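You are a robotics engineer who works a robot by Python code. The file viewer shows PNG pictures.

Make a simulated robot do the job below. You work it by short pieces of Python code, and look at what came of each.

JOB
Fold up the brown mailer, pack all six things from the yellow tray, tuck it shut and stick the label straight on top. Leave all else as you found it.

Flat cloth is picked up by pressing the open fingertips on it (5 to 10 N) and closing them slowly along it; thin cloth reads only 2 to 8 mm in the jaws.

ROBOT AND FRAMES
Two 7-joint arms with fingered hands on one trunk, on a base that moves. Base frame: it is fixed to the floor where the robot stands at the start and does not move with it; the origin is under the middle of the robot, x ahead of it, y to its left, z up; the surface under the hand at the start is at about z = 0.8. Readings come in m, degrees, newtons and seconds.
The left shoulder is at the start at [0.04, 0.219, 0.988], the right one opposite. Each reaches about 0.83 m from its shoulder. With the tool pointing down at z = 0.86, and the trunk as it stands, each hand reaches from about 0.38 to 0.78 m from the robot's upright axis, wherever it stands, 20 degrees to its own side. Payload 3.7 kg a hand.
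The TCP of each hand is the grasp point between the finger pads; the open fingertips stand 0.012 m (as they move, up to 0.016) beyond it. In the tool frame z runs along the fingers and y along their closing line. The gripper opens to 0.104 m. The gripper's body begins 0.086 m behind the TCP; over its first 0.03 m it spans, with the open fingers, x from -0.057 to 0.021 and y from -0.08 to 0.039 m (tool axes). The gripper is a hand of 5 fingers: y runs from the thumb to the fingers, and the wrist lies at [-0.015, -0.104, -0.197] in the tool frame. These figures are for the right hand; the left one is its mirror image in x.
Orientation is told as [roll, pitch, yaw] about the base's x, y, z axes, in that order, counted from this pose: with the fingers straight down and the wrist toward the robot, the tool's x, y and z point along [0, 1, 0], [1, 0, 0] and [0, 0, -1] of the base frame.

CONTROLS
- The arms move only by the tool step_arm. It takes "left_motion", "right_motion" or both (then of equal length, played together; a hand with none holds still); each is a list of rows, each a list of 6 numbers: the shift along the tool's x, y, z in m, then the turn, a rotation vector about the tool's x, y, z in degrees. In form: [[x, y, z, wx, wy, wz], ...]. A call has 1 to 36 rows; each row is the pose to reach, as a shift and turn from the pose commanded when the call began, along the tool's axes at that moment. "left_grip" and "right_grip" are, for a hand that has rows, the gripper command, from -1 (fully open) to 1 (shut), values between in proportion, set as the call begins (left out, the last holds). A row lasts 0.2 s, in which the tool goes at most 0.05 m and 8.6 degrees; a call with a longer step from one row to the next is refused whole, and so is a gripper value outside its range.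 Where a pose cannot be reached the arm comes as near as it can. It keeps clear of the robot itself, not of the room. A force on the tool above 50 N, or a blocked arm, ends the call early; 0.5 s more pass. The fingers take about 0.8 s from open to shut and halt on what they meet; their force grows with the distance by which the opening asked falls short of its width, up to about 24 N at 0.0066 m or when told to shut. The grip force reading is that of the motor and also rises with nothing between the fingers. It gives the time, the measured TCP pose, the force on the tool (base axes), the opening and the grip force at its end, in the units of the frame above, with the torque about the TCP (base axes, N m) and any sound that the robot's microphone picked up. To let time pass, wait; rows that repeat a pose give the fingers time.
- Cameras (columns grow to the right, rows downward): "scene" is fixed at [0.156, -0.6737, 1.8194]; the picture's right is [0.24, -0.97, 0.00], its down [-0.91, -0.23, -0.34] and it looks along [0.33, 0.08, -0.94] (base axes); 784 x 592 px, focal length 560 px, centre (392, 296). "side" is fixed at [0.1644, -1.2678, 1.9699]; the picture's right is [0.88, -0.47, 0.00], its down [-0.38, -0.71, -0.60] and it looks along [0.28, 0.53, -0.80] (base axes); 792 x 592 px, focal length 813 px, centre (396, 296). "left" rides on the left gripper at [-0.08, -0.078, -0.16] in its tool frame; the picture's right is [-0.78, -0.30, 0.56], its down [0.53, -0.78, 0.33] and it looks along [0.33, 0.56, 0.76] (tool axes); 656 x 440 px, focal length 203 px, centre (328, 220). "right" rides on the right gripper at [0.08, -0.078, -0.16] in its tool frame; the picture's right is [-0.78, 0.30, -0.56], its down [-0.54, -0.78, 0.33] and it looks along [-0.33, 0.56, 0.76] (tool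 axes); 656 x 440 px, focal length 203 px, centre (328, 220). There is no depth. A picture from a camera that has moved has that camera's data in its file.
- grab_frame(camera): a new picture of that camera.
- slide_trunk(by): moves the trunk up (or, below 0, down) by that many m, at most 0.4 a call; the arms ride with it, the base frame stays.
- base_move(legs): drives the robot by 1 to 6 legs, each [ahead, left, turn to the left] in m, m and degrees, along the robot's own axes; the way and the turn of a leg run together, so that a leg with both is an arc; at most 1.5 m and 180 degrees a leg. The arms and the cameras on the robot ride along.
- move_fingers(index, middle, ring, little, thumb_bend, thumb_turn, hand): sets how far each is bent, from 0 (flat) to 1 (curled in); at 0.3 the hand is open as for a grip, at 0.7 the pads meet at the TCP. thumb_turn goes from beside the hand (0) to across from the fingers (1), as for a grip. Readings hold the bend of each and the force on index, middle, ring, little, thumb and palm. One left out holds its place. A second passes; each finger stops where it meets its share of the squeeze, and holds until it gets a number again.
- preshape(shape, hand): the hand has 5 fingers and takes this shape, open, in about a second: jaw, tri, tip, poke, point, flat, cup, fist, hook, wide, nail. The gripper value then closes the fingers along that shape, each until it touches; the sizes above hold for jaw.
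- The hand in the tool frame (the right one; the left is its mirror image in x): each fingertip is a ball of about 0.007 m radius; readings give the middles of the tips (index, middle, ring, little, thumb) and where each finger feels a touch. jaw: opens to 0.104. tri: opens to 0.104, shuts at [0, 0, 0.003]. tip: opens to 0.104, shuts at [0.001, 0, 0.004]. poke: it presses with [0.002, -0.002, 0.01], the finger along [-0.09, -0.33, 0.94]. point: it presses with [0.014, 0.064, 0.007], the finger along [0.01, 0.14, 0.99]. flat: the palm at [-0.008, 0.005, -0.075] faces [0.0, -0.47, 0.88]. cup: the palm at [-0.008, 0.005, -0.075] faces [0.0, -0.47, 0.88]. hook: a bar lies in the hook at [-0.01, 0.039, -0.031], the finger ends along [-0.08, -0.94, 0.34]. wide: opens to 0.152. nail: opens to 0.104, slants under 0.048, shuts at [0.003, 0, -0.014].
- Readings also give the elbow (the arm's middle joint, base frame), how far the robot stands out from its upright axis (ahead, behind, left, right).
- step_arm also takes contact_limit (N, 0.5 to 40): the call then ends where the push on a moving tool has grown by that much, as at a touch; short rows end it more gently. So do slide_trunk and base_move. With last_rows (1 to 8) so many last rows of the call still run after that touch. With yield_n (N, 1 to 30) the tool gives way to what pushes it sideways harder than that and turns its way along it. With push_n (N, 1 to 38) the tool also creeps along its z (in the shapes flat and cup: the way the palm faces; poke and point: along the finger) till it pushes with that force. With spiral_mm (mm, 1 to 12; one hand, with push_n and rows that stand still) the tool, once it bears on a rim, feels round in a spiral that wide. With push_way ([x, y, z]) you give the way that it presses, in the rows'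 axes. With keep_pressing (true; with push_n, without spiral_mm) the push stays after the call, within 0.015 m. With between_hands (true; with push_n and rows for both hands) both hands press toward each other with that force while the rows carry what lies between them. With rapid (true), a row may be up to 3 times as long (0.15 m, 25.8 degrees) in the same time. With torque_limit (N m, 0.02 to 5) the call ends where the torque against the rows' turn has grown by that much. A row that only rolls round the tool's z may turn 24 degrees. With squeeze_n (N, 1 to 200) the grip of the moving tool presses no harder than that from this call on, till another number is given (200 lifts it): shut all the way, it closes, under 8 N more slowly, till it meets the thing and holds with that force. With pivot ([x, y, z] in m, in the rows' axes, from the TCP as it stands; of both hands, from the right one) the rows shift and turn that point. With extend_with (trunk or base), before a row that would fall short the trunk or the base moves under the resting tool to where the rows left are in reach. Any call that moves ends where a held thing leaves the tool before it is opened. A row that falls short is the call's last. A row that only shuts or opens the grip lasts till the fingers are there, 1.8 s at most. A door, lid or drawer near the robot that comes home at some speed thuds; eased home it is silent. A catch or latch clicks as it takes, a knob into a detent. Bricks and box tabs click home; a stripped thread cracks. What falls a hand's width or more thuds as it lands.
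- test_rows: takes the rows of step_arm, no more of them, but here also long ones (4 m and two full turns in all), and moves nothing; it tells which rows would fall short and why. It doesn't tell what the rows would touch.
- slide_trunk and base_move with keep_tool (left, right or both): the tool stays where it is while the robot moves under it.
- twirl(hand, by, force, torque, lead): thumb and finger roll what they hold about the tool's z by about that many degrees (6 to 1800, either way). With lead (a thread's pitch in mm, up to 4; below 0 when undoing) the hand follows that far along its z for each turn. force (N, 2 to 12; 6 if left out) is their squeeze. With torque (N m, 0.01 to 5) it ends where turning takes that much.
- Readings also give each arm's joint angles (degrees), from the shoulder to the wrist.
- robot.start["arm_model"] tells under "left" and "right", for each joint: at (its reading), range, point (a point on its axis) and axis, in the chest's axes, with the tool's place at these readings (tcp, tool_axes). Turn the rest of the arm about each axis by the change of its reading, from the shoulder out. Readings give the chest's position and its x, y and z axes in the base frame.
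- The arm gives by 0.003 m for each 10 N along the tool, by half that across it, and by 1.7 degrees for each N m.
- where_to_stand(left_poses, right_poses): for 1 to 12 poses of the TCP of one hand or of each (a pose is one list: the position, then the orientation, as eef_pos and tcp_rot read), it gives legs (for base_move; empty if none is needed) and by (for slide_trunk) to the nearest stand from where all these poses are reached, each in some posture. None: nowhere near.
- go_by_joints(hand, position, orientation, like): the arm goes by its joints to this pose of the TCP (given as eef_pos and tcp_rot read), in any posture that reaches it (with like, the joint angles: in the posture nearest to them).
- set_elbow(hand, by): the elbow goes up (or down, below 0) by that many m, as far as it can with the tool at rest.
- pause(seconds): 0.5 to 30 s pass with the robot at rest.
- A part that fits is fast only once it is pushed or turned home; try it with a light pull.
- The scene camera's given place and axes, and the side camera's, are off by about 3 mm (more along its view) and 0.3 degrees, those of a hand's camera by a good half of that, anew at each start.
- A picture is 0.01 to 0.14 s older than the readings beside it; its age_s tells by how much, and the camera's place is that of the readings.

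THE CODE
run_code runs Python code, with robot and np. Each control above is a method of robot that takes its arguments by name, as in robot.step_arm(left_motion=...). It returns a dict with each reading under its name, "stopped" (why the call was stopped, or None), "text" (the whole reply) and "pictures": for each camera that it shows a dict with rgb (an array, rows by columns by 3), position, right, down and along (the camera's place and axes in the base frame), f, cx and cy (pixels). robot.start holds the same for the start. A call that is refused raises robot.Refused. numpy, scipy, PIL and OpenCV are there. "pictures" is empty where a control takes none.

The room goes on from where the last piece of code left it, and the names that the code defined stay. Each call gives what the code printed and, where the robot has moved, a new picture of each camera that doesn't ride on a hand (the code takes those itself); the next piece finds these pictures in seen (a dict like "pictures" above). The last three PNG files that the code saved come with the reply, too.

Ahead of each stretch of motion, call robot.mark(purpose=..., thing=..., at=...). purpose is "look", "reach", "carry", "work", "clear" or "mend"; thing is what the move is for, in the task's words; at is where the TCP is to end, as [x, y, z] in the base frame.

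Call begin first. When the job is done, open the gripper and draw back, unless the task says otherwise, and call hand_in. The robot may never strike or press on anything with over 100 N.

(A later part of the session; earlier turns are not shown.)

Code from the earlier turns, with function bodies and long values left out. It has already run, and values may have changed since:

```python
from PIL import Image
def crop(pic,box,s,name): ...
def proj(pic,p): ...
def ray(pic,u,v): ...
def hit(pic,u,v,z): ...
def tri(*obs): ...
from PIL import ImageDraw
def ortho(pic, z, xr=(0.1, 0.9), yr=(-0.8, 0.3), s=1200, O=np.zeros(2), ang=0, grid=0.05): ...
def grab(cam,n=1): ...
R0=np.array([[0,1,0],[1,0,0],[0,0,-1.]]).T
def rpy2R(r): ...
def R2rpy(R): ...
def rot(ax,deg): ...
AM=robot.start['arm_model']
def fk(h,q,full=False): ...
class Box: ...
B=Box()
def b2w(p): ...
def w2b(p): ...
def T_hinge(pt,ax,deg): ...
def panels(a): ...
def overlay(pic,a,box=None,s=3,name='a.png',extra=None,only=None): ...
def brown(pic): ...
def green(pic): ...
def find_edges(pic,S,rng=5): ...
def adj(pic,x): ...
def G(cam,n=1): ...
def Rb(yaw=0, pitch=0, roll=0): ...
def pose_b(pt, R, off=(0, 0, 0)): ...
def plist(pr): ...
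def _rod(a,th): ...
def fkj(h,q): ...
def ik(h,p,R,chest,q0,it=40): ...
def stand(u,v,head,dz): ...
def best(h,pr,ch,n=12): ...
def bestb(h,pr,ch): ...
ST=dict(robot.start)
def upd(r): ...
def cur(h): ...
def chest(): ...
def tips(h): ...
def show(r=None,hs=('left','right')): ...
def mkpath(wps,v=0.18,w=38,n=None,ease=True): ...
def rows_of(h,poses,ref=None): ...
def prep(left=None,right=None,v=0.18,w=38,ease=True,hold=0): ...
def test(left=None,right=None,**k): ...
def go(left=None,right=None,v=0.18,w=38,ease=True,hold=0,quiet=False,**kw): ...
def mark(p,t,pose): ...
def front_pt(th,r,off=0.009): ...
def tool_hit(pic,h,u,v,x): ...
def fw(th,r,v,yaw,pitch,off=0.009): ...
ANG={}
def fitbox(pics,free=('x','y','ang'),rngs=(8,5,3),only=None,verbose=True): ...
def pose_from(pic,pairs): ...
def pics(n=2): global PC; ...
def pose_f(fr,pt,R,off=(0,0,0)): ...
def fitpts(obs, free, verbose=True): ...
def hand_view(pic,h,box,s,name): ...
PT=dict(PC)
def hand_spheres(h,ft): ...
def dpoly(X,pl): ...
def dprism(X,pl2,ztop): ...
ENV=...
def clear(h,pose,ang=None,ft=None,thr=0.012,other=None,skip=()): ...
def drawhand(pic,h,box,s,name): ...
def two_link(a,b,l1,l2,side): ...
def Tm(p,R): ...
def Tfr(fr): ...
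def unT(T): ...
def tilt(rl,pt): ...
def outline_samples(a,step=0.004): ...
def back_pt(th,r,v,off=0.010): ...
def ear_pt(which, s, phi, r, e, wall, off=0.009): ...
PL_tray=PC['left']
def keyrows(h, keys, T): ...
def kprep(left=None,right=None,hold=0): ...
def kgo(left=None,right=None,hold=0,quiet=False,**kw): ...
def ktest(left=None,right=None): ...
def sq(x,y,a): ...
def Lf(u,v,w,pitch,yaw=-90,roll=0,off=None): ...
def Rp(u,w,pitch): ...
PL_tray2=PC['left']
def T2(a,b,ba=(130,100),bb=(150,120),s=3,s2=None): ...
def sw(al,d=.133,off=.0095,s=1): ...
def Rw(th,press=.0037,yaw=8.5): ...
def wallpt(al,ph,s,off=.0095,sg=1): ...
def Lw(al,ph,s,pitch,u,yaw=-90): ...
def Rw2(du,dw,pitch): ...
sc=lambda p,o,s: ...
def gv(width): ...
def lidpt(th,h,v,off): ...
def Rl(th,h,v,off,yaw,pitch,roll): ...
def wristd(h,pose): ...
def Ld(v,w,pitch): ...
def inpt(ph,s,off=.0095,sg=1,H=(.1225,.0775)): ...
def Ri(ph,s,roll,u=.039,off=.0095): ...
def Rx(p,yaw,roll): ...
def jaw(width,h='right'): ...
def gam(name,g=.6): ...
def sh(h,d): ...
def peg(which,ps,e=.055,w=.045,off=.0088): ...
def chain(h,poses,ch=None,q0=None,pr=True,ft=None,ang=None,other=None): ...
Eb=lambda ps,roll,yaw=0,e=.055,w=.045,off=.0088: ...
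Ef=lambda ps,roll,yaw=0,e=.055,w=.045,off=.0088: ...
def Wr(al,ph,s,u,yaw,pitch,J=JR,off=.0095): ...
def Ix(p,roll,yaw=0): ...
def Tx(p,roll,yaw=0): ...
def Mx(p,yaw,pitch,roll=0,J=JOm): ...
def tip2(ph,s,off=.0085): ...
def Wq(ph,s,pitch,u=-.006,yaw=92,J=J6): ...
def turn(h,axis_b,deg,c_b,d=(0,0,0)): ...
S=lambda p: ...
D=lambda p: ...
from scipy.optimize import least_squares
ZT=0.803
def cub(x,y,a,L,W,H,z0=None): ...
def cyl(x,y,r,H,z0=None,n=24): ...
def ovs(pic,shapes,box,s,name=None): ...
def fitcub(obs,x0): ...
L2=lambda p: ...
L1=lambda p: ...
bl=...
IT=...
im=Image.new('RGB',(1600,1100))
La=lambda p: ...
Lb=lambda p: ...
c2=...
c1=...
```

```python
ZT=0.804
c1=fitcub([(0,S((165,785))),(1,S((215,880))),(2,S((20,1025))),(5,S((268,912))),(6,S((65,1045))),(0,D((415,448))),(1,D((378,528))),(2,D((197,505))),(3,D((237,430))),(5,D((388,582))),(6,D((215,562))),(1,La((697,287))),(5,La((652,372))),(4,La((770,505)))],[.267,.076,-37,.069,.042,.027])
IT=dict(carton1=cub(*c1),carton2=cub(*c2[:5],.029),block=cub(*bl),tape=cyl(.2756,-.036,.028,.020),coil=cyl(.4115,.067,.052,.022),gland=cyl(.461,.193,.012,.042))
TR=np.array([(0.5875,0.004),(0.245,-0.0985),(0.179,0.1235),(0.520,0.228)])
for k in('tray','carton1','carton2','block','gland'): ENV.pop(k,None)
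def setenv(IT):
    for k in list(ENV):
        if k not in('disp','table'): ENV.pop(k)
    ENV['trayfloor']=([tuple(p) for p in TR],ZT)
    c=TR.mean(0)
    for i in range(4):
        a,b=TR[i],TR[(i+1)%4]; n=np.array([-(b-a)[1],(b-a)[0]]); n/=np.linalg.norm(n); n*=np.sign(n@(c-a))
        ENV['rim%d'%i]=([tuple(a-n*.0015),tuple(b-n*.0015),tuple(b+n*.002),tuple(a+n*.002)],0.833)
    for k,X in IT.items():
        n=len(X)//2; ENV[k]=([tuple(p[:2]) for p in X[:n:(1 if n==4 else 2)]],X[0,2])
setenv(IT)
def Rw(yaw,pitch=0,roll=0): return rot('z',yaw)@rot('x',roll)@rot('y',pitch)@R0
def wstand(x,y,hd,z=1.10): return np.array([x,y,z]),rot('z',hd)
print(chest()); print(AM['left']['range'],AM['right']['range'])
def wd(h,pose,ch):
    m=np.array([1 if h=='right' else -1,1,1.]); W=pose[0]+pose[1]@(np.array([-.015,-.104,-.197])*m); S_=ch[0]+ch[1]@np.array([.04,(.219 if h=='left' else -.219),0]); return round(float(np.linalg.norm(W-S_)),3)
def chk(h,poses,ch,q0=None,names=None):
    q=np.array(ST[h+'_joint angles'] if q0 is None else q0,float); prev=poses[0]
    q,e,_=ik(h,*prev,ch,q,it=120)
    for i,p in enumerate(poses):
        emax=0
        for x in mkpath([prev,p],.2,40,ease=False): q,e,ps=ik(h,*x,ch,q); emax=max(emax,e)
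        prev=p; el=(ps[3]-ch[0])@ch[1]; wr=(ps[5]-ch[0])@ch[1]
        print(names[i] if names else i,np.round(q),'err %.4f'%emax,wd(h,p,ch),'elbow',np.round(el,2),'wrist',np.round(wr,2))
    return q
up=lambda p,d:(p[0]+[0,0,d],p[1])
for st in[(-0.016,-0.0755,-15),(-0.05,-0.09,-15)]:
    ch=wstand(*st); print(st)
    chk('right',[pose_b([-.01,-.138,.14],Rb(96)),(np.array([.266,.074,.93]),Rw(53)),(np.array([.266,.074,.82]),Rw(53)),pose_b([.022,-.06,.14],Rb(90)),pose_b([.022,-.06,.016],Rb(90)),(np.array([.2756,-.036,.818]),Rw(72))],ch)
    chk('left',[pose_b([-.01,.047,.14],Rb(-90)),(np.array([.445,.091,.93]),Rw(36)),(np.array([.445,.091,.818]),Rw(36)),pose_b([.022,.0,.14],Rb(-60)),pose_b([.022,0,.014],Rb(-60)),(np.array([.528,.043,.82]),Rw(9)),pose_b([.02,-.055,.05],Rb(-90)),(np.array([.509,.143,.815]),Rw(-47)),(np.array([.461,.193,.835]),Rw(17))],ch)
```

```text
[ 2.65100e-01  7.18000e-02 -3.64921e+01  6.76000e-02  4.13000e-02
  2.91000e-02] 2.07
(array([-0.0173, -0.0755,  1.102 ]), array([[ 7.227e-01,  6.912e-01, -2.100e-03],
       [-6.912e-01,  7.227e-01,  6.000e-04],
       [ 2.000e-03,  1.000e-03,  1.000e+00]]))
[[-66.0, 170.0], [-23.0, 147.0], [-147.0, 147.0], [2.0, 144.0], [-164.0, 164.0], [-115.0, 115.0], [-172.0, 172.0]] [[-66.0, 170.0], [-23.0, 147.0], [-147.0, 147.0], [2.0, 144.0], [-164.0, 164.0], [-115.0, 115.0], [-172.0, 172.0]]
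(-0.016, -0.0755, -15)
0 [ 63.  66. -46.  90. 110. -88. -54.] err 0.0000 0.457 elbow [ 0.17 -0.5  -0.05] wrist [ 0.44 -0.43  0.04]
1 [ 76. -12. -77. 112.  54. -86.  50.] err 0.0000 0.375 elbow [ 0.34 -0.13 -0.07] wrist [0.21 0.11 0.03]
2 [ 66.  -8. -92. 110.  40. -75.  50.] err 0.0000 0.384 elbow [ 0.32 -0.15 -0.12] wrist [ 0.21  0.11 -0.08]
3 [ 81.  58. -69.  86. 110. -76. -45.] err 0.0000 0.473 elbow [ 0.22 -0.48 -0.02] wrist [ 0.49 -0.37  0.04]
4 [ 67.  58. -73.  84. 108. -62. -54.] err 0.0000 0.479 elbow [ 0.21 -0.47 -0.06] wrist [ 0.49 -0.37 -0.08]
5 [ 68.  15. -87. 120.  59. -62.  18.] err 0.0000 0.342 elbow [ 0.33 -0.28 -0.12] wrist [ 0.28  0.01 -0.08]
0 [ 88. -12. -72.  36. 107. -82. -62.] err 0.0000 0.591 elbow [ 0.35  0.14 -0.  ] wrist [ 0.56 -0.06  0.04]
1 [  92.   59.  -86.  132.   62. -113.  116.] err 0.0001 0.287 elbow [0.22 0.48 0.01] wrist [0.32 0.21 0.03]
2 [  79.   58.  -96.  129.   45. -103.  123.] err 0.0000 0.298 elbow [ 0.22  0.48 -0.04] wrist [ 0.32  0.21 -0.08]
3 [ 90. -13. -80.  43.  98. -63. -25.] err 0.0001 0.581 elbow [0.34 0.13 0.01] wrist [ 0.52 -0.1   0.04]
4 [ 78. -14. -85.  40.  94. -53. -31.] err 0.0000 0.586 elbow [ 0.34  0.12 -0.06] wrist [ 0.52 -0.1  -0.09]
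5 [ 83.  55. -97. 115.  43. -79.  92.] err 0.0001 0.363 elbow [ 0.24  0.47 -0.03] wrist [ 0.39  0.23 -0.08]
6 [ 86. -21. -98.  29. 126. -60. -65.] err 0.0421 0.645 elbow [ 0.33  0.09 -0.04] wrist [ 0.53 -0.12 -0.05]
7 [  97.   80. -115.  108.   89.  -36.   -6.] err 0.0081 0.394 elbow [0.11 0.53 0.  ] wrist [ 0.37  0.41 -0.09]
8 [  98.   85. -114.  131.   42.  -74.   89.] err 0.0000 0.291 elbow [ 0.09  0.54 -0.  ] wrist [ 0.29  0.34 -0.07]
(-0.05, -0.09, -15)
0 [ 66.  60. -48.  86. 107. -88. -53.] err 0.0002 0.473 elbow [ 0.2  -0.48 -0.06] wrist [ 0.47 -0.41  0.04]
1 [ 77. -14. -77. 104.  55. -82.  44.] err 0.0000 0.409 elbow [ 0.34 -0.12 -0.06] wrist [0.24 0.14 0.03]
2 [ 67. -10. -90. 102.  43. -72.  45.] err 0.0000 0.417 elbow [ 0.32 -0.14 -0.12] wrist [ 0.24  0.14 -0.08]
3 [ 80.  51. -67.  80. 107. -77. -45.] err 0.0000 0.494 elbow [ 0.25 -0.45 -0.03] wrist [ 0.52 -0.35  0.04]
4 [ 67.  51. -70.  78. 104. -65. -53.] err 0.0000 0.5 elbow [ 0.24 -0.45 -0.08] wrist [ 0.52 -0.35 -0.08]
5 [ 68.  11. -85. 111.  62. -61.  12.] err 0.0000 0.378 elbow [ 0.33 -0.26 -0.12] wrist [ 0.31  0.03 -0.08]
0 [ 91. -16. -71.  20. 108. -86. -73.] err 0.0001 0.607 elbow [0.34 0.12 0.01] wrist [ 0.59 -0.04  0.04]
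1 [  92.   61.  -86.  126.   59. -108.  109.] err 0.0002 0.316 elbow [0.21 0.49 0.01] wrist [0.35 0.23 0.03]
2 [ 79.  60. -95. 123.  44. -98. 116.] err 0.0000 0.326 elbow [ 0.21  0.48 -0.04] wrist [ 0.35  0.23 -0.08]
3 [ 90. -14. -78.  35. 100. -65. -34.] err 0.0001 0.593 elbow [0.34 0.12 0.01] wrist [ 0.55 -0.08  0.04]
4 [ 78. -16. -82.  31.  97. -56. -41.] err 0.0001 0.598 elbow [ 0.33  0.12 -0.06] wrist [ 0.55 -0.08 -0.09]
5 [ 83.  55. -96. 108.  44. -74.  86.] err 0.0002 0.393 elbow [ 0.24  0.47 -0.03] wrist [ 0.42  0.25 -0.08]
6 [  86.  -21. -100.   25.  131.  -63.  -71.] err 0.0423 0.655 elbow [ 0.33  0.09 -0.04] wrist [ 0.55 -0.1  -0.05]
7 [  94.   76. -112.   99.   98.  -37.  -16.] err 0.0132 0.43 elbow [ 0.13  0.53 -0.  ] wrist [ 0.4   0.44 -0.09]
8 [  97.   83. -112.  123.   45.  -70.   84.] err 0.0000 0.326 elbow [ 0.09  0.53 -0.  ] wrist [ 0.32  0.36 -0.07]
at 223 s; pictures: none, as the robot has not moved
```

```python
def dirv(a): return np.array([np.cos(np.radians(a)),np.sin(np.radians(a)),0])
P3=lambda x,y,z:np.array([x,y,z],float)
CC=P3(.4115,.067,0)
PK=dict(coil=(CC+.041*dirv(45)+[0,0,.818],Rw(45)),tape=(P3(.2756,-.036,.8175),Rw(72)),
 carton1=(P3(c1[0],c1[1],.821)+.012*dirv(c1[2]+180),Rw(c1[2]+90)),carton2=(P3(c2[0],c2[1],.822)+.006*dirv(c2[2]+180),Rw(c2[2]+90)),
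 block=(P3(bl[0],bl[1],.817),Rw(bl[2]-90)),gland=(P3(.461,.193,.836),Rw(17)))
PLc=dict(coil=pose_b([.022,-.005,.0155],Rb(90)),tape=pose_b([-.029,.054,.015],Rb(90)),carton1=pose_b([.024,.052,.0185],Rb(90)),carton2=pose_b([.026,.052,.048],Rb(90)),block=pose_b([-.04,0,.0145],Rb(0)),gland=pose_b([.022,-.046,.0335],Rb(-30)))
pl=lambda p:[float(x) for x in np.r_[p[0],R2rpy(p[1])]]
r=robot.where_to_stand(right_poses=[pl(D_[k]) for k in('coil','tape','carton1','carton2') for D_ in(PK,PLc)],left_poses=[pl(D_[k]) for k in('block','gland') for D_ in(PK,PLc)]); print(r['text'])
r=robot.where_to_stand(right_poses=[pl(PK['carton1'])]); print(r['text'])
for k,w_ in(('coil',.045),('tape',.07),('carton1',.058),('carton2',.048)):
    print(k,clear('right',PK[k],None,jaw(w_),thr=.008),'|',clear('right',PLc[k],ANG,jaw(w_-.008),thr=.01))
for st in[(-0.016,-0.0755,-17),(-0.04,-0.06,-14)]:
    ch=wstand(*st); print(st)
    ks=('coil','tape','carton1','carton2'); chk('right',[D_[k] for k in ks for D_ in(PK,PLc)],ch,names=[k+s for k in ks for s in(' pick',' put')])
    ks=('block','gland'); chk('left',[D_[k] for k in ks for D_ in(PK,PLc)],ch,names=[k+s for k in ks for s in(' pick',' put')])
```

```text
legs: None
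by: None
legs: [[0.0, 0.0, 15.0]]
by: 0.0
coil table:{'middletip': 7, 'indextip': 7, 'thumbtip': 8} trayfloor:{'middletip': 2, 'indextip': 3, 'thumbtip': 3} coil:{'thumbtip': -8, 'thumb': -7} | table:{'middletip': 7, 'indextip': 7, 'thumbtip': 8} base:{'middletip': 3, 'indextip': 3, 'thumbtip': 4} lid:{'palm': 8}
tape table:{'middletip': 6, 'indextip': 7, 'thumbtip': 7} trayfloor:{'middletip': 2, 'indextip': 3, 'thumbtip': 3} rim0:{'thumb': 6, 'thumbtip': 6} tape:{'indextip': 8, 'thumbtip': 8} | table:{'middletip': 6, 'indextip': 7, 'thumbtip': 7} base:{'middletip': 2, 'indextip': 3, 'thumbtip': 3} efL:{'middle': 0, 'ring': 7, 'index': 9} ebL:{'ring': 9} oL:{'middle': 2, 'ring': 8} iL:{'middle': -4, 'ring': 2, 'index': 5}
carton1 trayfloor:{'middletip': 5, 'indextip': 6, 'thumbtip': 7} carton1:{'indextip': 8, 'middletip': 8} | table:{'middletip': 10} base:{'middletip': 6, 'indextip': 6, 'thumbtip': 7} lid:{'palm': 7, 'wrist': 8} ebL:{'middle': 5} oL:{'middle': 7} iL:{'middle': 1, 'ring': 6, 'index': 9}
carton2 trayfloor:{'middletip': 6, 'indextip': 7, 'thumbtip': 7} rim0:{'littletip': 5} rim3:{'middle': -4, 'index': -3, 'ring': 0} carton2:{'middletip': 5, 'indextip': 5, 'thumbtip': 5} | lid:{'palm': 7, 'wrist': 9} tuck:{'wrist': 9} ebL:{'middle': 8} oL:{'middle': 9} iL:{'middle': 3, 'ring': 9}
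(-0.016, -0.0755, -17)
coil pick [ 66. -20. -80.  69.  47. -64.  25.] err 0.0001 0.527 elbow [ 0.31 -0.09 -0.12] wrist [ 0.35  0.2  -0.08]
coil put [ 63.  45. -63.  81.  97. -67. -47.] err 0.0000 0.489 elbow [ 0.25 -0.43 -0.1 ] wrist [ 0.52 -0.3  -0.08]
tape pick [ 60.  12. -81. 118.  57. -69.  12.] err 0.0000 0.349 elbow [ 0.31 -0.27 -0.15] wrist [ 0.28  0.02 -0.09]
tape put [ 63.  43. -67.  92.  90. -62. -32.] err 0.0000 0.452 elbow [ 0.26 -0.42 -0.1 ] wrist [ 0.48 -0.23 -0.09]
carton1 pick [ 58. -11. -88. 110.  36. -81.  43.] err 0.0000 0.385 elbow [ 0.3  -0.14 -0.16] wrist [ 0.19  0.12 -0.08]
carton1 put [ 67.  38. -68.  77.  95. -65. -43.] err 0.0000 0.501 elbow [ 0.28 -0.4  -0.09] wrist [ 0.53 -0.25 -0.08]
carton2 pick [  85.  -21. -103.   56.   58.  -61.   68.] err 0.0465 0.57 elbow [ 0.32 -0.09 -0.08] wrist [ 0.41  0.19 -0.09]
carton2 put [ 85.  40. -92.  78. 113. -55. -44.] err 0.0001 0.499 elbow [ 0.29 -0.41 -0.02] wrist [ 0.54 -0.25 -0.05]
block pick [ 60.  84. -74. 109.  86. -41.  -7.] err 0.0001 0.388 elbow [ 0.09  0.53 -0.02] wrist [ 0.36  0.43 -0.09]
block put [ 68.  -7. -81.  80.  32. -82.  67.] err 0.0000 0.492 elbow [ 0.33  0.16 -0.12] wrist [ 0.38 -0.13 -0.09]
gland pick [ 51.  89. -66. 133.  41. -75.  87.] err 0.0000 0.284 elbow [ 0.06  0.54 -0.01] wrist [ 0.28  0.35 -0.07]
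gland put [ 73. -16. -76.  54.  52. -60.  23.] err 0.0001 0.561 elbow [ 0.33  0.11 -0.08] wrist [ 0.46 -0.15 -0.07]
(-0.04, -0.06, -14)
coil pick [ 67. -16. -79.  68.  49. -63.  23.] err 0.0000 0.529 elbow [ 0.32 -0.11 -0.11] wrist [ 0.39  0.17 -0.08]
coil put [ 63.  47. -62.  75.  99. -68. -51.] err 0.0000 0.507 elbow [ 0.25 -0.44 -0.09] wrist [ 0.53 -0.34 -0.08]
tape pick [ 61.  17. -79. 117.  60. -67.   9.] err 0.0000 0.353 elbow [ 0.31 -0.29 -0.15] wrist [ 0.31 -0.01 -0.09]
tape put [ 63.  45. -66.  87.  92. -63. -36.] err 0.0000 0.468 elbow [ 0.26 -0.43 -0.1 ] wrist [ 0.5  -0.26 -0.09]
carton1 pick [ 59.  -6. -85. 111.  38. -79.  42.] err 0.0000 0.383 elbow [ 0.31 -0.17 -0.16] wrist [ 0.23  0.1  -0.08]
carton1 put [ 68.  39. -67.  72.  97. -66. -47.] err 0.0000 0.518 elbow [ 0.28 -0.4  -0.09] wrist [ 0.55 -0.28 -0.08]
carton2 pick [ 78. -21. -90.  50.  49. -63.  57.] err 0.0014 0.572 elbow [ 0.32 -0.08 -0.06] wrist [ 0.43  0.19 -0.08]
carton2 put [ 77.  41. -77.  72. 105. -63. -46.] err 0.0001 0.516 elbow [ 0.29 -0.41 -0.05] wrist [ 0.55 -0.28 -0.05]
block pick [ 63.  73. -74. 102.  85. -46.  -7.] err 0.0000 0.416 elbow [ 0.14  0.52 -0.04] wrist [ 0.4   0.4  -0.09]
block put [ 70. -13. -82.  68.  35. -76.  62.] err 0.0000 0.526 elbow [ 0.33  0.13 -0.1 ] wrist [ 0.4  -0.16 -0.09]
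gland pick [ 57.  78. -68. 126.  42. -80.  83.] err 0.0000 0.314 elbow [ 0.12  0.53 -0.04] wrist [ 0.33  0.33 -0.07]
gland put [ 85. -21. -99.  40.  79. -46.  21.] err 0.0290 0.597 elbow [ 0.32  0.09 -0.06] wrist [ 0.48 -0.16 -0.07]
at 223 s; pictures: scene, side
```

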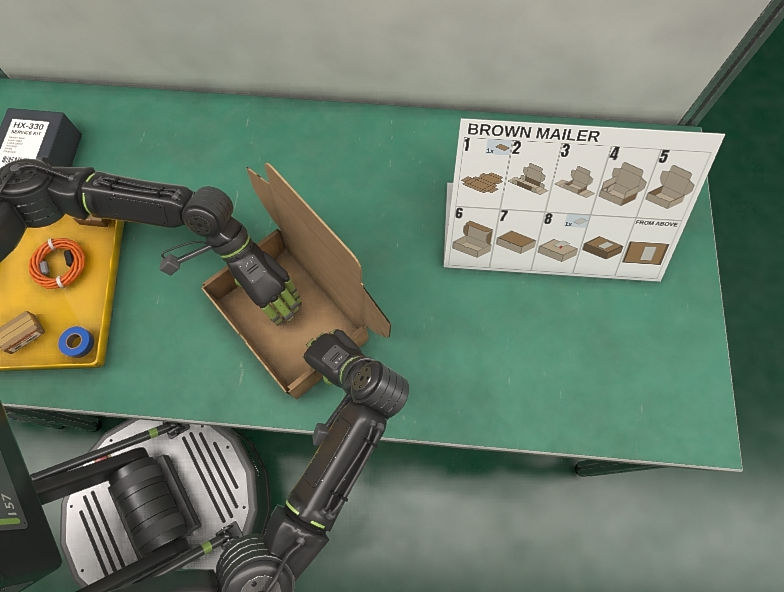

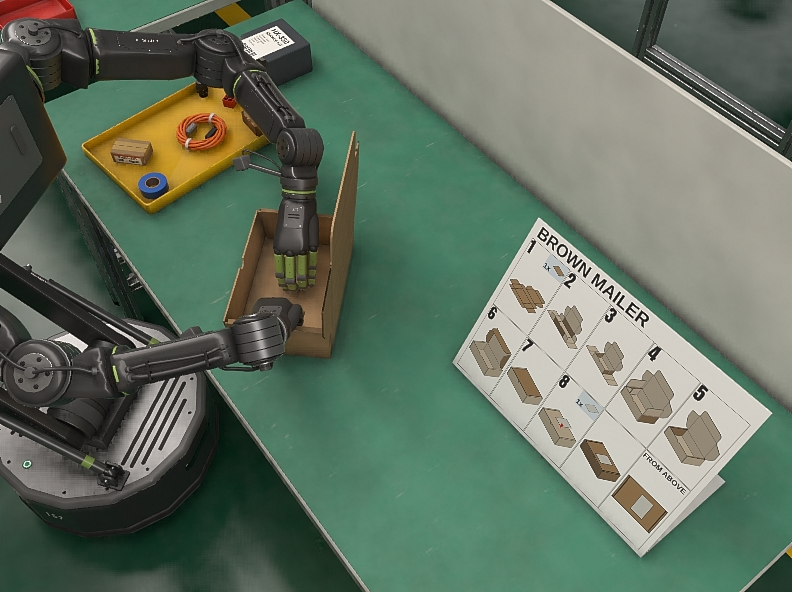

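```python
# item frames: (centre of the underside, yaw); grips given in the item's frame so that the put pose follows
ITF=dict(coil=(P3(.4115,.067,ZT),45),tape=(P3(.2756,-.036,ZT),72),carton1=(P3(c1[0],c1[1],ZT),c1[2]+90),carton2=(P3(c2[0],c2[1],ZT),c2[2]+90),block=(P3(bl[0],bl[1],ZT),bl[2]-90),gland=(P3(.461,.193,ZT),17))
GR=dict(coil=((.041,0,.014),0,-8),tape=((0,.002,.0135),-4,-8),carton1=((0,.006,.018),-8,-12),carton2=((-.001,.003,.021),-10,-12),block=((0,0,.013),0,0),gland=((0,0,.032),0,0))
def gpose(k,fr):
    o,pi,ro=GR[k]; return fr[0]+rot('z',fr[1])@np.array(o),Rw(fr[1],pi,ro)
def bfr(u,v,w,yaw): return b2w([u,v,w+0.0012]),yaw+B.ang
PUT=dict(coil=bfr(.023,-.046,0,90),tape=bfr(-.029,.050,0,90),carton1=bfr(.039,.052,0,90),carton2=bfr(.037,.052,.029,90),block=bfr(-.04,-.002,0,0),gland=bfr(.023,-.046,0,-40))
PK={k:gpose(k,ITF[k]) for k in GR}; PLc={k:gpose(k,PUT[k]) for k in GR}
for k,w_,w2 in(('coil',.042,.034),('tape',.068,.062),('carton1',.058,.05),('carton2',.048,.045)):
    print(k,'\n  ',clear('right',PK[k],None,jaw(w_),thr=.008,skip=('table',)),'\n  ',clear('right',PLc[k],ANG,jaw(w2),thr=.012,skip=('table',)))
for st in[(-0.016,-0.0755,-16)]:
    ch=wstand(*st); print(st)
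    ks=('coil','tape','carton1','carton2'); chk('right',[x for k in ks for x in(up(PK[k],.12),PK[k],up(PLc[k],.11),PLc[k])],ch,names=[k+s for k in ks for s in(' up',' pick',' up',' put')])
    ks=('block','gland'); chk('left',[x for k in ks for x in(up(PK[k],.12),PK[k],up(PLc[k],.11),PLc[k])],ch,names=[k+s for k in ks for s in(' up',' pick',' up',' put')])
r=robot.where_to_stand(right_poses=[pl(D_[k]) for k in('coil','tape','carton1','carton2') for D_ in(PK,PLc)]); print(r['text'])
r=robot.where_to_stand(left_poses=[pl(D_[k]) for k in('block','gland') for D_ in(PK,PLc)]); print(r['text'])
r=robot.where_to_stand(right_poses=[pl(D_[k]) for k in('coil','tape','carton1','carton2') for D_ in(PK,PLc)],left_poses=[pl(D_[k]) for k in('block','gland') for D_ in(PK,PLc)]); print(r['text'])
```

```text
coil 
   trayfloor:{'indextip': 2, 'thumbtip': 3, 'middletip': 4} coil:{'thumbtip': -8, 'thumb': -7} 
   base:{'indextip': 2, 'thumbtip': 3, 'middletip': 4}
tape 
   trayfloor:{'thumbtip': 0, 'indextip': 5, 'middletip': 6} rim0:{'thumb': 7, 'thumbtip': 7} rim1:{'thumb': 3} tape:{'thumbtip': 7, 'middletip': 7, 'indextip': 7} 
   base:{'thumbtip': 0, 'indextip': 4, 'middletip': 6} efL:{'middle': 7} oL:{'middle': 9} iL:{'middle': 3, 'ring': 9, 'index': 11}
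carton1 
   trayfloor:{'thumbtip': 3} carton1:{'thumbtip': 8, 'indextip': 8} 
   base:{'thumbtip': 3, 'indextip': 10} back:{'littletip': 8, 'little': 11} ebL:{'middle': 10} oL:{'middle': 12} iL:{'middle': 6, 'ring': 12}
carton2 
   trayfloor:{'thumbtip': 5} rim3:{'index': 1, 'middle': 3, 'indextip': 6} carton2:{'indextip': 4, 'middletip': 4, 'ringtip': 5} 
   back:{'littletip': 10} lid:{'littletip': 10}
(-0.016, -0.0755, -16)
coil up [ 88. -21. -81.  73.  59. -71.  32.] err 0.0001 0.516 elbow [ 0.33 -0.08 -0.01] wrist [0.33 0.21 0.04]
coil pick [ 76. -20. -92.  71.  49. -61.  36.] err 0.0000 0.521 elbow [ 0.32 -0.09 -0.07] wrist [ 0.33  0.21 -0.08]
coil up [ 84.  54. -78.  92. 103. -64. -40.] err 0.0000 0.453 elbow [ 0.24 -0.46 -0.01] wrist [ 0.48 -0.3   0.03]
coil put [ 73.  53. -81.  90.  99. -52. -46.] err 0.0000 0.46 elbow [ 0.24 -0.46 -0.06] wrist [ 0.48 -0.3  -0.08]
tape up [ 87.  14. -82. 128.  67. -64.  28.] err 0.0000 0.307 elbow [ 0.35 -0.27 -0.01] wrist [0.25 0.   0.03]
tape pick [ 73.  15. -96. 125.  46. -56.  27.] err 0.0000 0.32 elbow [ 0.34 -0.28 -0.09] wrist [ 0.25  0.   -0.09]
tape up [ 90.  53. -87. 104. 101. -52. -27.] err 0.0000 0.408 elbow [ 0.25 -0.46  0.  ] wrist [ 0.45 -0.24  0.02]
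tape put [ 79.  52. -92. 101.  94. -40. -31.] err 0.0000 0.419 elbow [ 0.25 -0.45 -0.04] wrist [ 0.45 -0.24 -0.09]
carton1 up [ 89. -14. -85. 119.  47. -83.  60.] err 0.0000 0.347 elbow [ 0.34 -0.12 -0.  ] wrist [0.16 0.11 0.02]
carton1 pick [  78.  -14. -104.  116.   29.  -75.   66.] err 0.0000 0.36 elbow [ 0.34 -0.12 -0.07] wrist [ 0.16  0.11 -0.1 ]
carton1 up [ 102.   49. -105.   91.  120.  -41.  -48.] err 0.0002 0.457 elbow [ 0.26 -0.44  0.04] wrist [ 0.49 -0.27  0.01]
carton1 put [  89.   47. -107.   88.  119.  -31.  -56.] err 0.0000 0.467 elbow [ 0.27 -0.44 -0.01] wrist [ 0.49 -0.27 -0.1 ]
carton2 up [ 89. -21. -85.  64.  41. -82.  62.] err 0.0459 0.547 elbow [ 0.32 -0.09  0.06] wrist [0.37 0.2  0.02]
carton2 pick [ 69. -21. -86.  61.  23. -78.  60.] err 0.0528 0.555 elbow [ 0.33 -0.09 -0.03] wrist [ 0.37  0.2  -0.11]
carton2 up [ 81.  49. -69.  90. 102. -59. -41.] err 0.0001 0.459 elbow [ 0.26 -0.44 -0.03] wrist [ 0.49 -0.28  0.04]
carton2 put [ 69.  49. -72.  89. 100. -48. -48.] err 0.0000 0.463 elbow [ 0.25 -0.44 -0.07] wrist [ 0.49 -0.28 -0.07]
block up [ 75.  83. -68. 110.  94. -61.  -5.] err 0.0001 0.383 elbow [ 0.1   0.53 -0.01] wrist [0.36 0.42 0.03]
block pick [ 63.  82. -77. 108.  86. -42.  -7.] err 0.0000 0.391 elbow [ 0.1   0.53 -0.03] wrist [ 0.36  0.42 -0.09]
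block up [ 83.  -9. -78.  81.  47. -88.  68.] err 0.0000 0.489 elbow [ 0.35  0.15 -0.03] wrist [ 0.38 -0.14  0.02]
block put [ 73.  -8. -87.  79.  38. -79.  71.] err 0.0000 0.496 elbow [ 0.34  0.16 -0.09] wrist [ 0.38 -0.14 -0.09]
gland up [ 77.  87. -64. 132.  62. -91.  75.] err 0.0000 0.284 elbow [0.07 0.54 0.  ] wrist [0.29 0.35 0.05]
gland pick [ 63.  87. -77. 132.  41. -75.  87.] err 0.0000 0.287 elbow [ 0.07  0.54 -0.01] wrist [ 0.29  0.35 -0.07]
gland up [ 87. -18. -73.  50.  71. -65.   8.] err 0.0001 0.569 elbow [ 0.34  0.11 -0.01] wrist [ 0.47 -0.15  0.04]
gland put [ 76. -17. -80.  48.  66. -55.   7.] err 0.0000 0.572 elbow [ 0.33  0.11 -0.07] wrist [ 0.47 -0.15 -0.07]
legs: [[0.0, 0.075, 0.0], [0.0, 0.0, 30.0]]
by: 0.1
legs: []
by: 0.0
legs: None
by: None
at 223 s; pictures: scene, side
```

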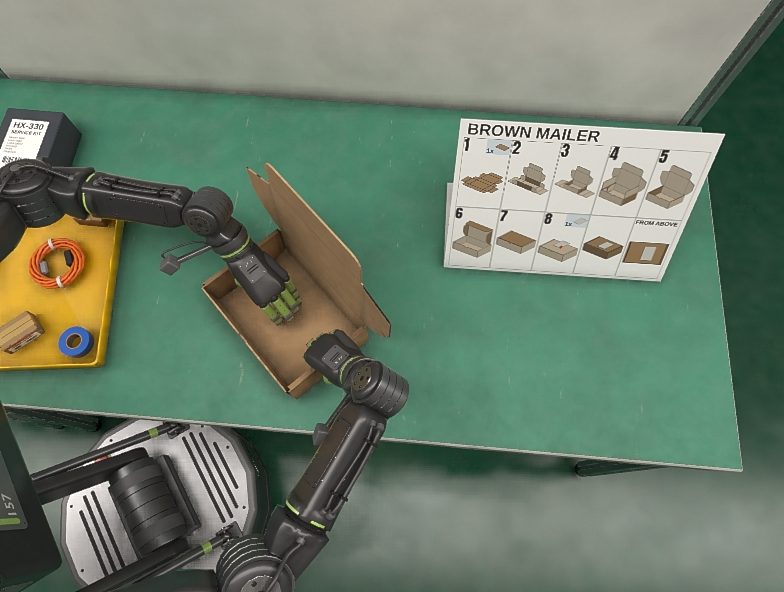

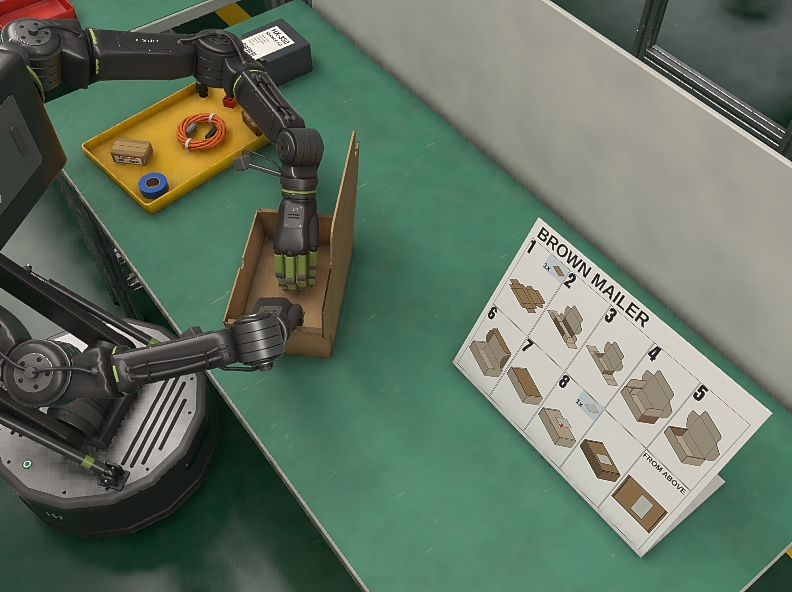

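```python
ITF=dict(coil=(P3(.4115,.067,ZT),-128),tape=(P3(.2756,-.036,ZT),66),carton1=(P3(c1[0],c1[1],ZT),c1[2]+90),carton2=(P3(c2[0],c2[1],ZT),c2[2]+90),block=(P3(bl[0],bl[1],ZT),bl[2]-90),gland=(P3(.461,.193,ZT),17))
GR=dict(coil=((.041,0,.0135),0,0),tape=((0,.002,.014),0,0),carton1=((0,.005,.018),-4,0),carton2=((-.001,-.008,.0215),-10,0),block=((0,0,.014),0,0),gland=((0,0,.032),0,0))
PUT=dict(coil=bfr(.025,.047,0,-90),tape=bfr(-.028,-.060,0,90),carton1=bfr(.025,-.058,.029,0),carton2=bfr(.028,-.06,0,0),block=bfr(-.039,.01,0,-10),gland=bfr(.025,.047,0,-20))
PK={k:gpose(k,ITF[k]) for k in GR}; PLc={k:gpose(k,PUT[k]) for k in GR}
for k,h,w_,w2 in(('coil','left',.042,.034),('carton2','left',.048,.045),('tape','right',.068,.062),('carton1','right',.058,.05)):
    print(k,'\n  ',clear(h,PK[k],None,jaw(w_,h),thr=.008,skip=('table',)),'\n  ',clear(h,PLc[k],ANG,jaw(w2,h),thr=.012,skip=('table',)))
ch=chest()
ks=('coil','carton2','block','gland'); chk('left',[x for k in ks for x in(up(PK[k],.10),PK[k],up(PLc[k],.11),PLc[k])],ch,names=[k+s for k in ks for s in(' up',' pick',' up',' put')])
for k in ks:
    r=robot.where_to_stand(left_poses=[pl(x) for x in(up(PK[k],.08),PK[k],PLc[k])]); print(k,r['text'].replace('\n',' '))
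ch=wstand(-.016,-.0755,-22)
ks=('tape','carton1'); chk('right',[x for k in ks for x in(up(PK[k],.12),PK[k],up(PLc[k],.11),PLc[k])],ch,names=[k+s for k in ks for s in(' up',' pick',' up',' put')])
r=robot.where_to_stand(right_poses=[pl(x) for k in ks for x in(up(PK[k],.1),PK[k],PLc[k])]); print(r['text'].replace('\n',' '))
```

```text
coil 
   trayfloor:{'middletip': 2, 'indextip': 2, 'thumbtip': 3} coil:{'thumbtip': -8, 'thumb': -7} 
   base:{'middletip': 2, 'indextip': 2, 'thumbtip': 3} back:{'little': 10, 'littletip': 10} lid:{'palm': 5, 'wrist': 7, 'little': 11} dL:{'wrist': 8}
carton2 
   trayfloor:{'thumbtip': 5} rim3:{'middle': 2, 'ringtip': 4, 'ring': 5} carton2:{'indextip': 4, 'middletip': 4, 'ringtip': 4} 
   base:{'thumbtip': 6} back:{'middle': 0, 'ring': 6, 'index': 9} lid:{'middle': 6, 'ring': 9}
tape 
   trayfloor:{'middletip': 3, 'indextip': 3, 'thumbtip': 4} rim1:{'thumb': 5} tape:{'thumbtip': 6, 'middletip': 7, 'thumb': 7} 
   base:{'middletip': 2, 'indextip': 3, 'thumbtip': 3} efR:{'thumb': 11} iR:{'thumb': 7}
carton1 
   trayfloor:{'thumbtip': 5} 
   back:{'middle': 3, 'index': 9, 'ring': 10} lid:{'middle': -1, 'ring': 5, 'index': 7}
coil up [ 64. 116. -70. 128. 133. -71. -80.] err 0.0000 0.304 elbow [-0.07  0.52  0.06] wrist [0.22 0.46 0.01]
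coil pick [ 59. 109. -86. 126. 125. -55. -89.] err 0.0000 0.316 elbow [-0.03  0.53  0.05] wrist [ 0.22  0.46 -0.09]
coil up [ 82.  28. -72.  70. 102. -73. -42.] err 0.0000 0.523 elbow [ 0.33  0.35 -0.03] wrist [0.56 0.18 0.02]
coil put [ 72.  27. -74.  67.  99. -64. -49.] err 0.0000 0.53 elbow [ 0.32  0.35 -0.09] wrist [ 0.56  0.18 -0.09]
carton2 up [ 57. 104. -61. 142.  46. -87.  97.] err 0.0096 0.229 elbow [-0.    0.53  0.04] wrist [0.23 0.36 0.  ]
carton2 pick [ 44.  98. -75. 140.  23. -81. 113.] err 0.0061 0.25 elbow [0.03 0.54 0.02] wrist [ 0.22  0.36 -0.1 ]
carton2 up [ 77.  11. -71.  90.  29. -97.  75.] err 0.0000 0.459 elbow [ 0.35  0.26 -0.07] wrist [ 0.44 -0.    0.01]
carton2 put [ 67.  12. -78.  87.  21. -87.  80.] err 0.0000 0.47 elbow [ 0.33  0.27 -0.12] wrist [ 0.44 -0.   -0.1 ]
block up [ 62. 134. -79. 122. 118. -37. -26.] err 0.0005 0.336 elbow [-0.14  0.46  0.1 ] wrist [0.13 0.54 0.01]
block pick [ 62. 126. -97. 119. 110. -21. -28.] err 0.0000 0.347 elbow [-0.11  0.49  0.08] wrist [ 0.13  0.54 -0.09]
block up [ 77.  29. -70. 110.  47. -96.  71.] err 0.0001 0.381 elbow [ 0.32  0.36 -0.06] wrist [0.4  0.09 0.02]
block put [ 66.  30. -77. 108.  35. -86.  74.] err 0.0000 0.391 elbow [ 0.3   0.36 -0.11] wrist [ 0.4   0.09 -0.09]
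gland up [ 65. 145. -75. 142.  67. -59.  73.] err 0.0497 0.231 elbow [-0.18  0.42  0.11] wrist [0.1  0.45 0.03]
gland pick [  66.  135. -101.  142.   34.  -54.   94.] err 0.0084 0.239 elbow [-0.15  0.46  0.08] wrist [ 0.1   0.44 -0.07]
gland up [-64. 145.  62. 101.  75. -52.  63.] err 0.0316 0.425 elbow [0.29 0.39 0.11] wrist [0.45 0.16 0.04]
gland put [-64. 145.  44. 106.  57. -35.  82.] err 0.0439 0.429 elbow [0.29 0.39 0.1 ] wrist [ 0.43  0.19 -0.05]
coil legs: [[0.075, 0.0, 0.0]] by: 0.0
carton2 legs: [[0.0, -0.075, 0.0]] by: 0.0
block legs: [] by: 0.0
gland legs: [] by: 0.0
tape up [ 75.   3. -71. 119.  70. -78.  23.] err 0.0000 0.346 elbow [ 0.35 -0.22 -0.08] wrist [0.26 0.04 0.04]
tape pick [ 62.   8. -84. 117.  55. -68.  18.] err 0.0000 0.354 elbow [ 0.32 -0.24 -0.14] wrist [ 0.26  0.04 -0.08]
tape up [ 74.  52. -62.  94. 104. -76. -39.] err 0.0000 0.444 elbow [ 0.24 -0.46 -0.05] wrist [ 0.48 -0.3   0.02]
tape put [ 62.  52. -66.  92.  99. -65. -47.] err 0.0000 0.452 elbow [ 0.23 -0.45 -0.09] wrist [ 0.48 -0.3  -0.09]
carton1 up [ 78. -16. -78. 112.  54. -81.  48.] err 0.0000 0.375 elbow [ 0.33 -0.11 -0.06] wrist [0.19 0.13 0.03]
carton1 pick [ 67. -12. -95. 110.  38. -70.  49.] err 0.0000 0.385 elbow [ 0.32 -0.13 -0.12] wrist [ 0.19  0.13 -0.09]
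carton1 up [ 80.  45. -67. 109.  49. -93.  68.] err 0.0000 0.386 elbow [ 0.28 -0.43 -0.03] wrist [ 0.42 -0.19  0.05]
carton1 put [ 68.  46. -74. 109.  37. -83.  73.] err 0.0000 0.387 elbow [ 0.26 -0.43 -0.08] wrist [ 0.42 -0.19 -0.06]
legs: [[0.0, 0.075, 0.0], [0.0, 0.0, 15.0]] by: 0.0
at 223 s; pictures: scene, side
```

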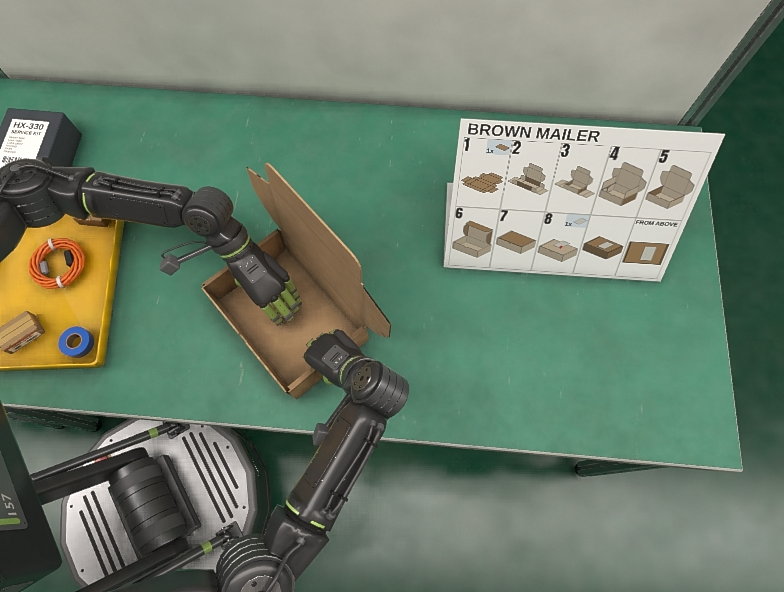

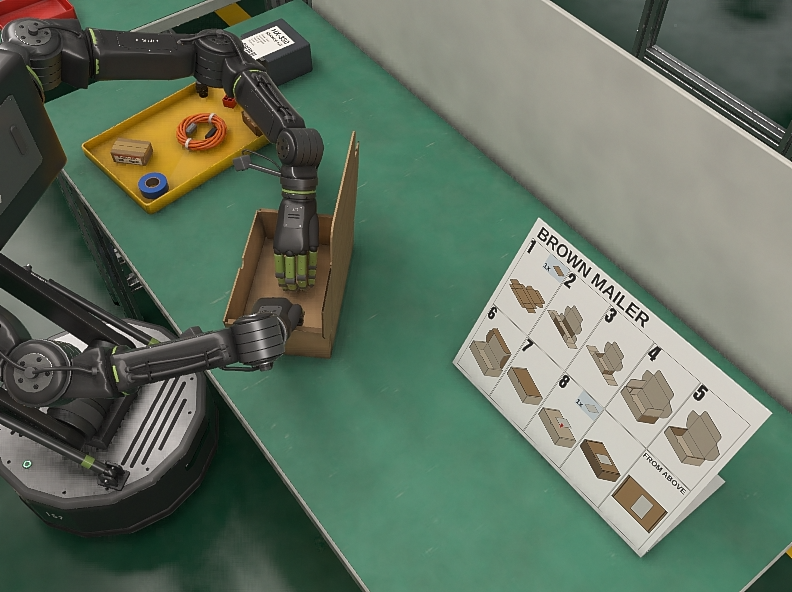

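```python
ITF['coil']=(P3(.4115,.067,ZT),-120)
GR.update(coil=((.041,0,.0135),0,8),carton1=((0,.008,.018),0,-8))
PUT=dict(coil=bfr(.025,.047,0,-84),tape=bfr(-.029,-.058,0,90),carton1=bfr(.039,-.058,0,90),carton2=bfr(.024,-.055,.029,0),block=bfr(-.039,.004,0,-10),gland=bfr(.025,.047,0,-20))
PK={k:gpose(k,ITF[k]) for k in GR}; PLc={k:gpose(k,PUT[k]) for k in GR}
for k,h,w_,w2 in(('coil','left',.042,.034),('carton2','left',.048,.045),('tape','right',.068,.062),('carton1','right',.058,.05)):
    print(k,'\n  ',clear(h,PK[k],None,jaw(w_,h),thr=.008,skip=('table',)),'\n  ',clear(h,PLc[k],ANG,jaw(w2,h),thr=.012,skip=('table',)))
for st in[(-.016,-.0755,-22),(-.016,-.0755,-25)]:
    ch=wstand(*st); print(st)
    ks=('coil','carton2','block','gland'); chk('left',[x for k in ks for x in(up(PK[k],.08),PK[k],up(PLc[k],.10),PLc[k])],ch,names=[k+s for k in ks for s in(' up',' pick',' up',' put')])
    ks=('tape','carton1'); chk('right',[x for k in ks for x in(up(PK[k],.10),PK[k],up(PLc[k],.11),PLc[k])],ch,names=[k+s for k in ks for s in(' up',' pick',' up',' put')])
```

```text
coil 
   trayfloor:{'indextip': 2, 'thumbtip': 3, 'middletip': 4} coil:{'thumbtip': -8, 'thumb': -8} 
   base:{'indextip': 1, 'thumbtip': 3, 'middletip': 3} back:{'littletip': 6, 'little': 7} lid:{'little': 11, 'palm': 11}
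carton2 
   trayfloor:{'thumbtip': 5} rim3:{'middle': 2, 'ringtip': 4, 'ring': 5} carton2:{'indextip': 4, 'middletip': 4, 'ringtip': 4} 
   lid:{'middle': 6}
tape 
   trayfloor:{'middletip': 3, 'indextip': 3, 'thumbtip': 4} rim1:{'thumb': 5} tape:{'thumbtip': 6, 'middletip': 7, 'thumb': 7} 
   base:{'middletip': 2, 'indextip': 3, 'thumbtip': 3} iR:{'thumb': 9}
carton1 
   trayfloor:{'indextip': 6, 'thumbtip': 8} carton1:{'indextip': 8, 'middletip': 8} 
   base:{'indextip': 6, 'thumbtip': 7, 'middletip': 8} back:{'littletip': 7, 'little': 9} iR:{'thumb': 11}
(-0.016, -0.0755, -22)
coil up [ 66.  81. -66. 123. 116. -68. -65.] err 0.0000 0.329 elbow [ 0.1   0.53 -0.02] wrist [ 0.34  0.36 -0.01]
coil pick [ 58.  80. -72. 120. 110. -58. -72.] err 0.0000 0.34 elbow [ 0.11  0.53 -0.04] wrist [ 0.34  0.36 -0.09]
coil up [ 84.  -4. -73.  48.  96. -68. -51.] err 0.0002 0.573 elbow [ 0.35  0.18 -0.03] wrist [ 0.55 -0.03  0.01]
coil put [ 75.  -5. -76.  44.  94. -61. -58.] err 0.0000 0.579 elbow [ 0.34  0.17 -0.08] wrist [ 0.55 -0.03 -0.09]
carton2 up [ 70.  64. -71. 129.  37. -97.  88.] err 0.0001 0.3 elbow [ 0.19  0.5  -0.05] wrist [ 0.34  0.25 -0.02]
carton2 pick [ 61.  63. -78. 126.  25. -90.  94.] err 0.0000 0.315 elbow [ 0.18  0.5  -0.07] wrist [ 0.34  0.25 -0.1 ]
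carton2 up [ 84. -15. -76.  68.  35. -83.  67.] err 0.0000 0.528 elbow [ 0.34  0.12 -0.03] wrist [ 0.4  -0.16  0.03]
carton2 put [ 75. -14. -84.  66.  28. -76.  72.] err 0.0000 0.532 elbow [ 0.33  0.12 -0.08] wrist [ 0.4  -0.16 -0.07]
block up [ 72.  95. -74. 114.  94. -51.  -7.] err 0.0000 0.366 elbow [0.04 0.54 0.01] wrist [ 0.32  0.46 -0.  ]
block pick [ 65.  92. -82. 112.  88. -37.  -7.] err 0.0000 0.375 elbow [ 0.05  0.54 -0.  ] wrist [ 0.32  0.46 -0.08]
block up [ 83.   2. -80.  89.  50. -83.  63.] err 0.0000 0.462 elbow [ 0.36  0.21 -0.03] wrist [ 0.4  -0.07  0.01]
block put [ 74.   3. -87.  87.  41. -74.  66.] err 0.0000 0.47 elbow [ 0.35  0.22 -0.09] wrist [ 0.4  -0.07 -0.09]
gland up [ 74. 100. -73. 137.  57. -82.  80.] err 0.0000 0.262 elbow [0.01 0.54 0.01] wrist [0.25 0.37 0.01]
gland pick [ 66.  98. -84. 135.  41. -72.  90.] err 0.0000 0.27 elbow [0.02 0.54 0.01] wrist [ 0.25  0.37 -0.07]
gland up [ 86.   6. -78.  75.  61. -71.  39.] err 0.0000 0.507 elbow [ 0.36  0.23 -0.02] wrist [ 0.48 -0.03  0.03]
gland put [ 77.   6. -83.  74.  53. -62.  41.] err 0.0000 0.51 elbow [ 0.35  0.23 -0.07] wrist [ 0.48 -0.03 -0.07]
tape up [ 72.   4. -73. 119.  67. -78.  22.] err 0.0000 0.344 elbow [ 0.34 -0.22 -0.09] wrist [0.26 0.04 0.02]
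tape pick [ 61.   8. -84. 117.  55. -69.  17.] err 0.0000 0.354 elbow [ 0.32 -0.24 -0.15] wrist [ 0.26  0.04 -0.08]
tape up [ 73.  52. -61.  94. 103. -77. -39.] err 0.0000 0.444 elbow [ 0.24 -0.46 -0.05] wrist [ 0.48 -0.29  0.02]
tape put [ 61.  51. -65.  92.  99. -66. -46.] err 0.0000 0.451 elbow [ 0.23 -0.45 -0.09] wrist [ 0.48 -0.29 -0.09]
carton1 up [ 77. -21. -81. 110.  49. -88.  47.] err 0.0001 0.385 elbow [ 0.32 -0.09 -0.06] wrist [0.16 0.15 0.02]
carton1 pick [ 69. -18. -96. 108.  38. -78.  49.] err 0.0000 0.393 elbow [ 0.31 -0.1  -0.11] wrist [ 0.16  0.15 -0.08]
carton1 up [ 84.  50. -75.  84. 106. -68. -49.] err 0.0000 0.478 elbow [ 0.26 -0.45 -0.02] wrist [ 0.51 -0.3   0.03]
carton1 put [ 73.  49. -78.  83. 104. -57. -56.] err 0.0000 0.484 elbow [ 0.25 -0.44 -0.06] wrist [ 0.51 -0.3  -0.08]
(-0.016, -0.0755, -25)
coil up [ 65.  87. -65. 125. 118. -66. -66.] err 0.0002 0.32 elbow [ 0.08  0.54 -0.01] wrist [ 0.32  0.37 -0.01]
coil pick [ 57.  85. -73. 122. 112. -55. -73.] err 0.0000 0.331 elbow [ 0.08  0.54 -0.02] wrist [ 0.32  0.37 -0.09]
coil up [ 84.   1. -73.  54.  95. -68. -48.] err 0.0001 0.562 elbow [ 0.36  0.21 -0.03] wrist [ 0.56 -0.    0.01]
coil put [ 74.   0. -76.  50.  93. -60. -54.] err 0.0000 0.568 elbow [ 0.35  0.2  -0.08] wrist [ 0.56 -0.   -0.09]
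carton2 up [ 68.  69. -70. 131.  37. -97.  90.] err 0.0002 0.289 elbow [ 0.16  0.51 -0.04] wrist [ 0.32  0.27 -0.02]
carton2 pick [ 59.  68. -76. 128.  25. -90.  96.] err 0.0000 0.305 elbow [ 0.16  0.51 -0.07] wrist [ 0.32  0.27 -0.1 ]
carton2 up [ 83. -11. -76.  71.  35. -85.  68.] err 0.0000 0.519 elbow [ 0.35  0.14 -0.03] wrist [ 0.41 -0.14  0.03]
carton2 put [ 74. -11. -83.  70.  27. -78.  73.] err 0.0000 0.522 elbow [ 0.34  0.14 -0.08] wrist [ 0.41 -0.14 -0.07]
block up [ 70. 100. -74. 116.  96. -49.  -8.] err 0.0000 0.359 elbow [0.01 0.54 0.02] wrist [ 0.29  0.47 -0.  ]
block pick [ 64.  97. -83. 114.  90. -35.  -8.] err 0.0000 0.369 elbow [0.02 0.54 0.01] wrist [ 0.29  0.47 -0.08]
block up [ 82.   6. -79.  92.  49. -85.  64.] err 0.0000 0.452 elbow [ 0.35  0.23 -0.04] wrist [ 0.4  -0.05  0.01]
block put [ 73.   6. -86.  90.  40. -76.  67.] err 0.0000 0.46 elbow [ 0.34  0.24 -0.09] wrist [ 0.4  -0.05 -0.09]
gland up [ 66. 106. -67. 139.  58. -78.  81.] err 0.0066 0.255 elbow [-0.02  0.53  0.04] wrist [0.23 0.39 0.01]
gland pick [ 59. 103. -80. 137.  40. -69.  92.] err 0.0000 0.263 elbow [-0.    0.53  0.03] wrist [ 0.23  0.39 -0.07]
gland up [ 83.   9. -74.  79.  57. -74.  39.] err 0.0000 0.495 elbow [ 0.35  0.25 -0.03] wrist [ 0.48 -0.    0.03]
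gland put [ 74.  10. -79.  78.  49. -65.  41.] err 0.0000 0.499 elbow [ 0.34  0.26 -0.08] wrist [ 0.48 -0.   -0.07]
tape up [ 72.   1. -73. 117.  68. -77.  19.] err 0.0000 0.353 elbow [ 0.34 -0.21 -0.09] wrist [0.26 0.05 0.02]
tape pick [ 62.   5. -84. 115.  56. -68.  15.] err 0.0000 0.363 elbow [ 0.32 -0.23 -0.15] wrist [ 0.26  0.05 -0.08]
tape up [ 74.  47. -62.  91. 103. -78. -40.] err 0.0000 0.455 elbow [ 0.26 -0.44 -0.05] wrist [ 0.49 -0.27  0.02]
tape put [ 63.  46. -65.  89.  98. -67. -47.] err 0.0000 0.462 elbow [ 0.25 -0.43 -0.1 ] wrist [ 0.49 -0.27 -0.09]
carton1 up [ 99. -21. -90. 109.  62. -68.  58.] err 0.0020 0.39 elbow [ 0.32 -0.08  0.05] wrist [0.15 0.15 0.02]
carton1 pick [ 75. -21. -99. 107.  42. -73.  53.] err 0.0024 0.398 elbow [ 0.32 -0.09 -0.08] wrist [ 0.15  0.15 -0.08]
carton1 up [ 90.  45. -84.  81. 112. -65. -52.] err 0.0000 0.489 elbow [ 0.28 -0.43  0.  ] wrist [ 0.53 -0.27  0.03]
carton1 put [ 78.  44. -87.  79. 109. -54. -58.] err 0.0000 0.495 elbow [ 0.28 -0.42 -0.05] wrist [ 0.53 -0.27 -0.08]
at 223 s; pictures: none, as the robot has not moved
```

```python
Lk=[(0.6,sh('left',[0,0,.03])),(1.2,pose_b([-.025,.06,.125],Rb(-90))),(2.6,pose_b([-.108,.324,.15],Rb(-100)))]
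Rk=[(0.6,sh('right',[0,-.002,.012])),(1.4,pose_b([-.02,-.138,.115],Rb(92))),(2.6,pose_b([-.14,-.07,.145],Rb(72)))]
ktest(left=Lk,right=Rk)
mark('clear','brown mailer',Rk[-1][1])
r=kgo(left=Lk,right=Rk,right_grip=gv(.058))
if not r['stopped']:
    mark('reach','carton in the yellow tray',up(PK['carton1'],.1))
    r=upd(robot.base_move(legs=[[0,0,22.5]])); show(r); print(ST['robot x, y, heading'],ST['chest'] if 'chest' in ST else chest()[0])
pics(3)
overlay(PC['scene'],ANG,(150,120,450,450),3,'a.png'); overlay(PC['side'],ANG,(180,100,420,400),3.3,'b.png')
ovs(PC['left'],IT.values(),(0,0,656,440),1.8,'c.png')
```

```text
Traceback (most recent call last):
  File "code120", line 4, in <module>
    ktest(left=Lk,right=Rk)
    ~~~~~^^^^^^^^^^^^^^^^^^
  File "code55", line 32, in ktest
    pa=kprep(left,right); N=len(list(pa.values())[0]); st=int(np.ceil(N/36))
  File "code55", line 19, in kprep
    assert ds<0.0495 and da<8.5,(h,ds,da)
           ^^^^^^^^^^^^^^^^^^^^
AssertionError: ('left', np.float64(0.05676638842913494), np.float64(2.107351894849518))
at 223 s; pictures: none, as the robot has not moved
```

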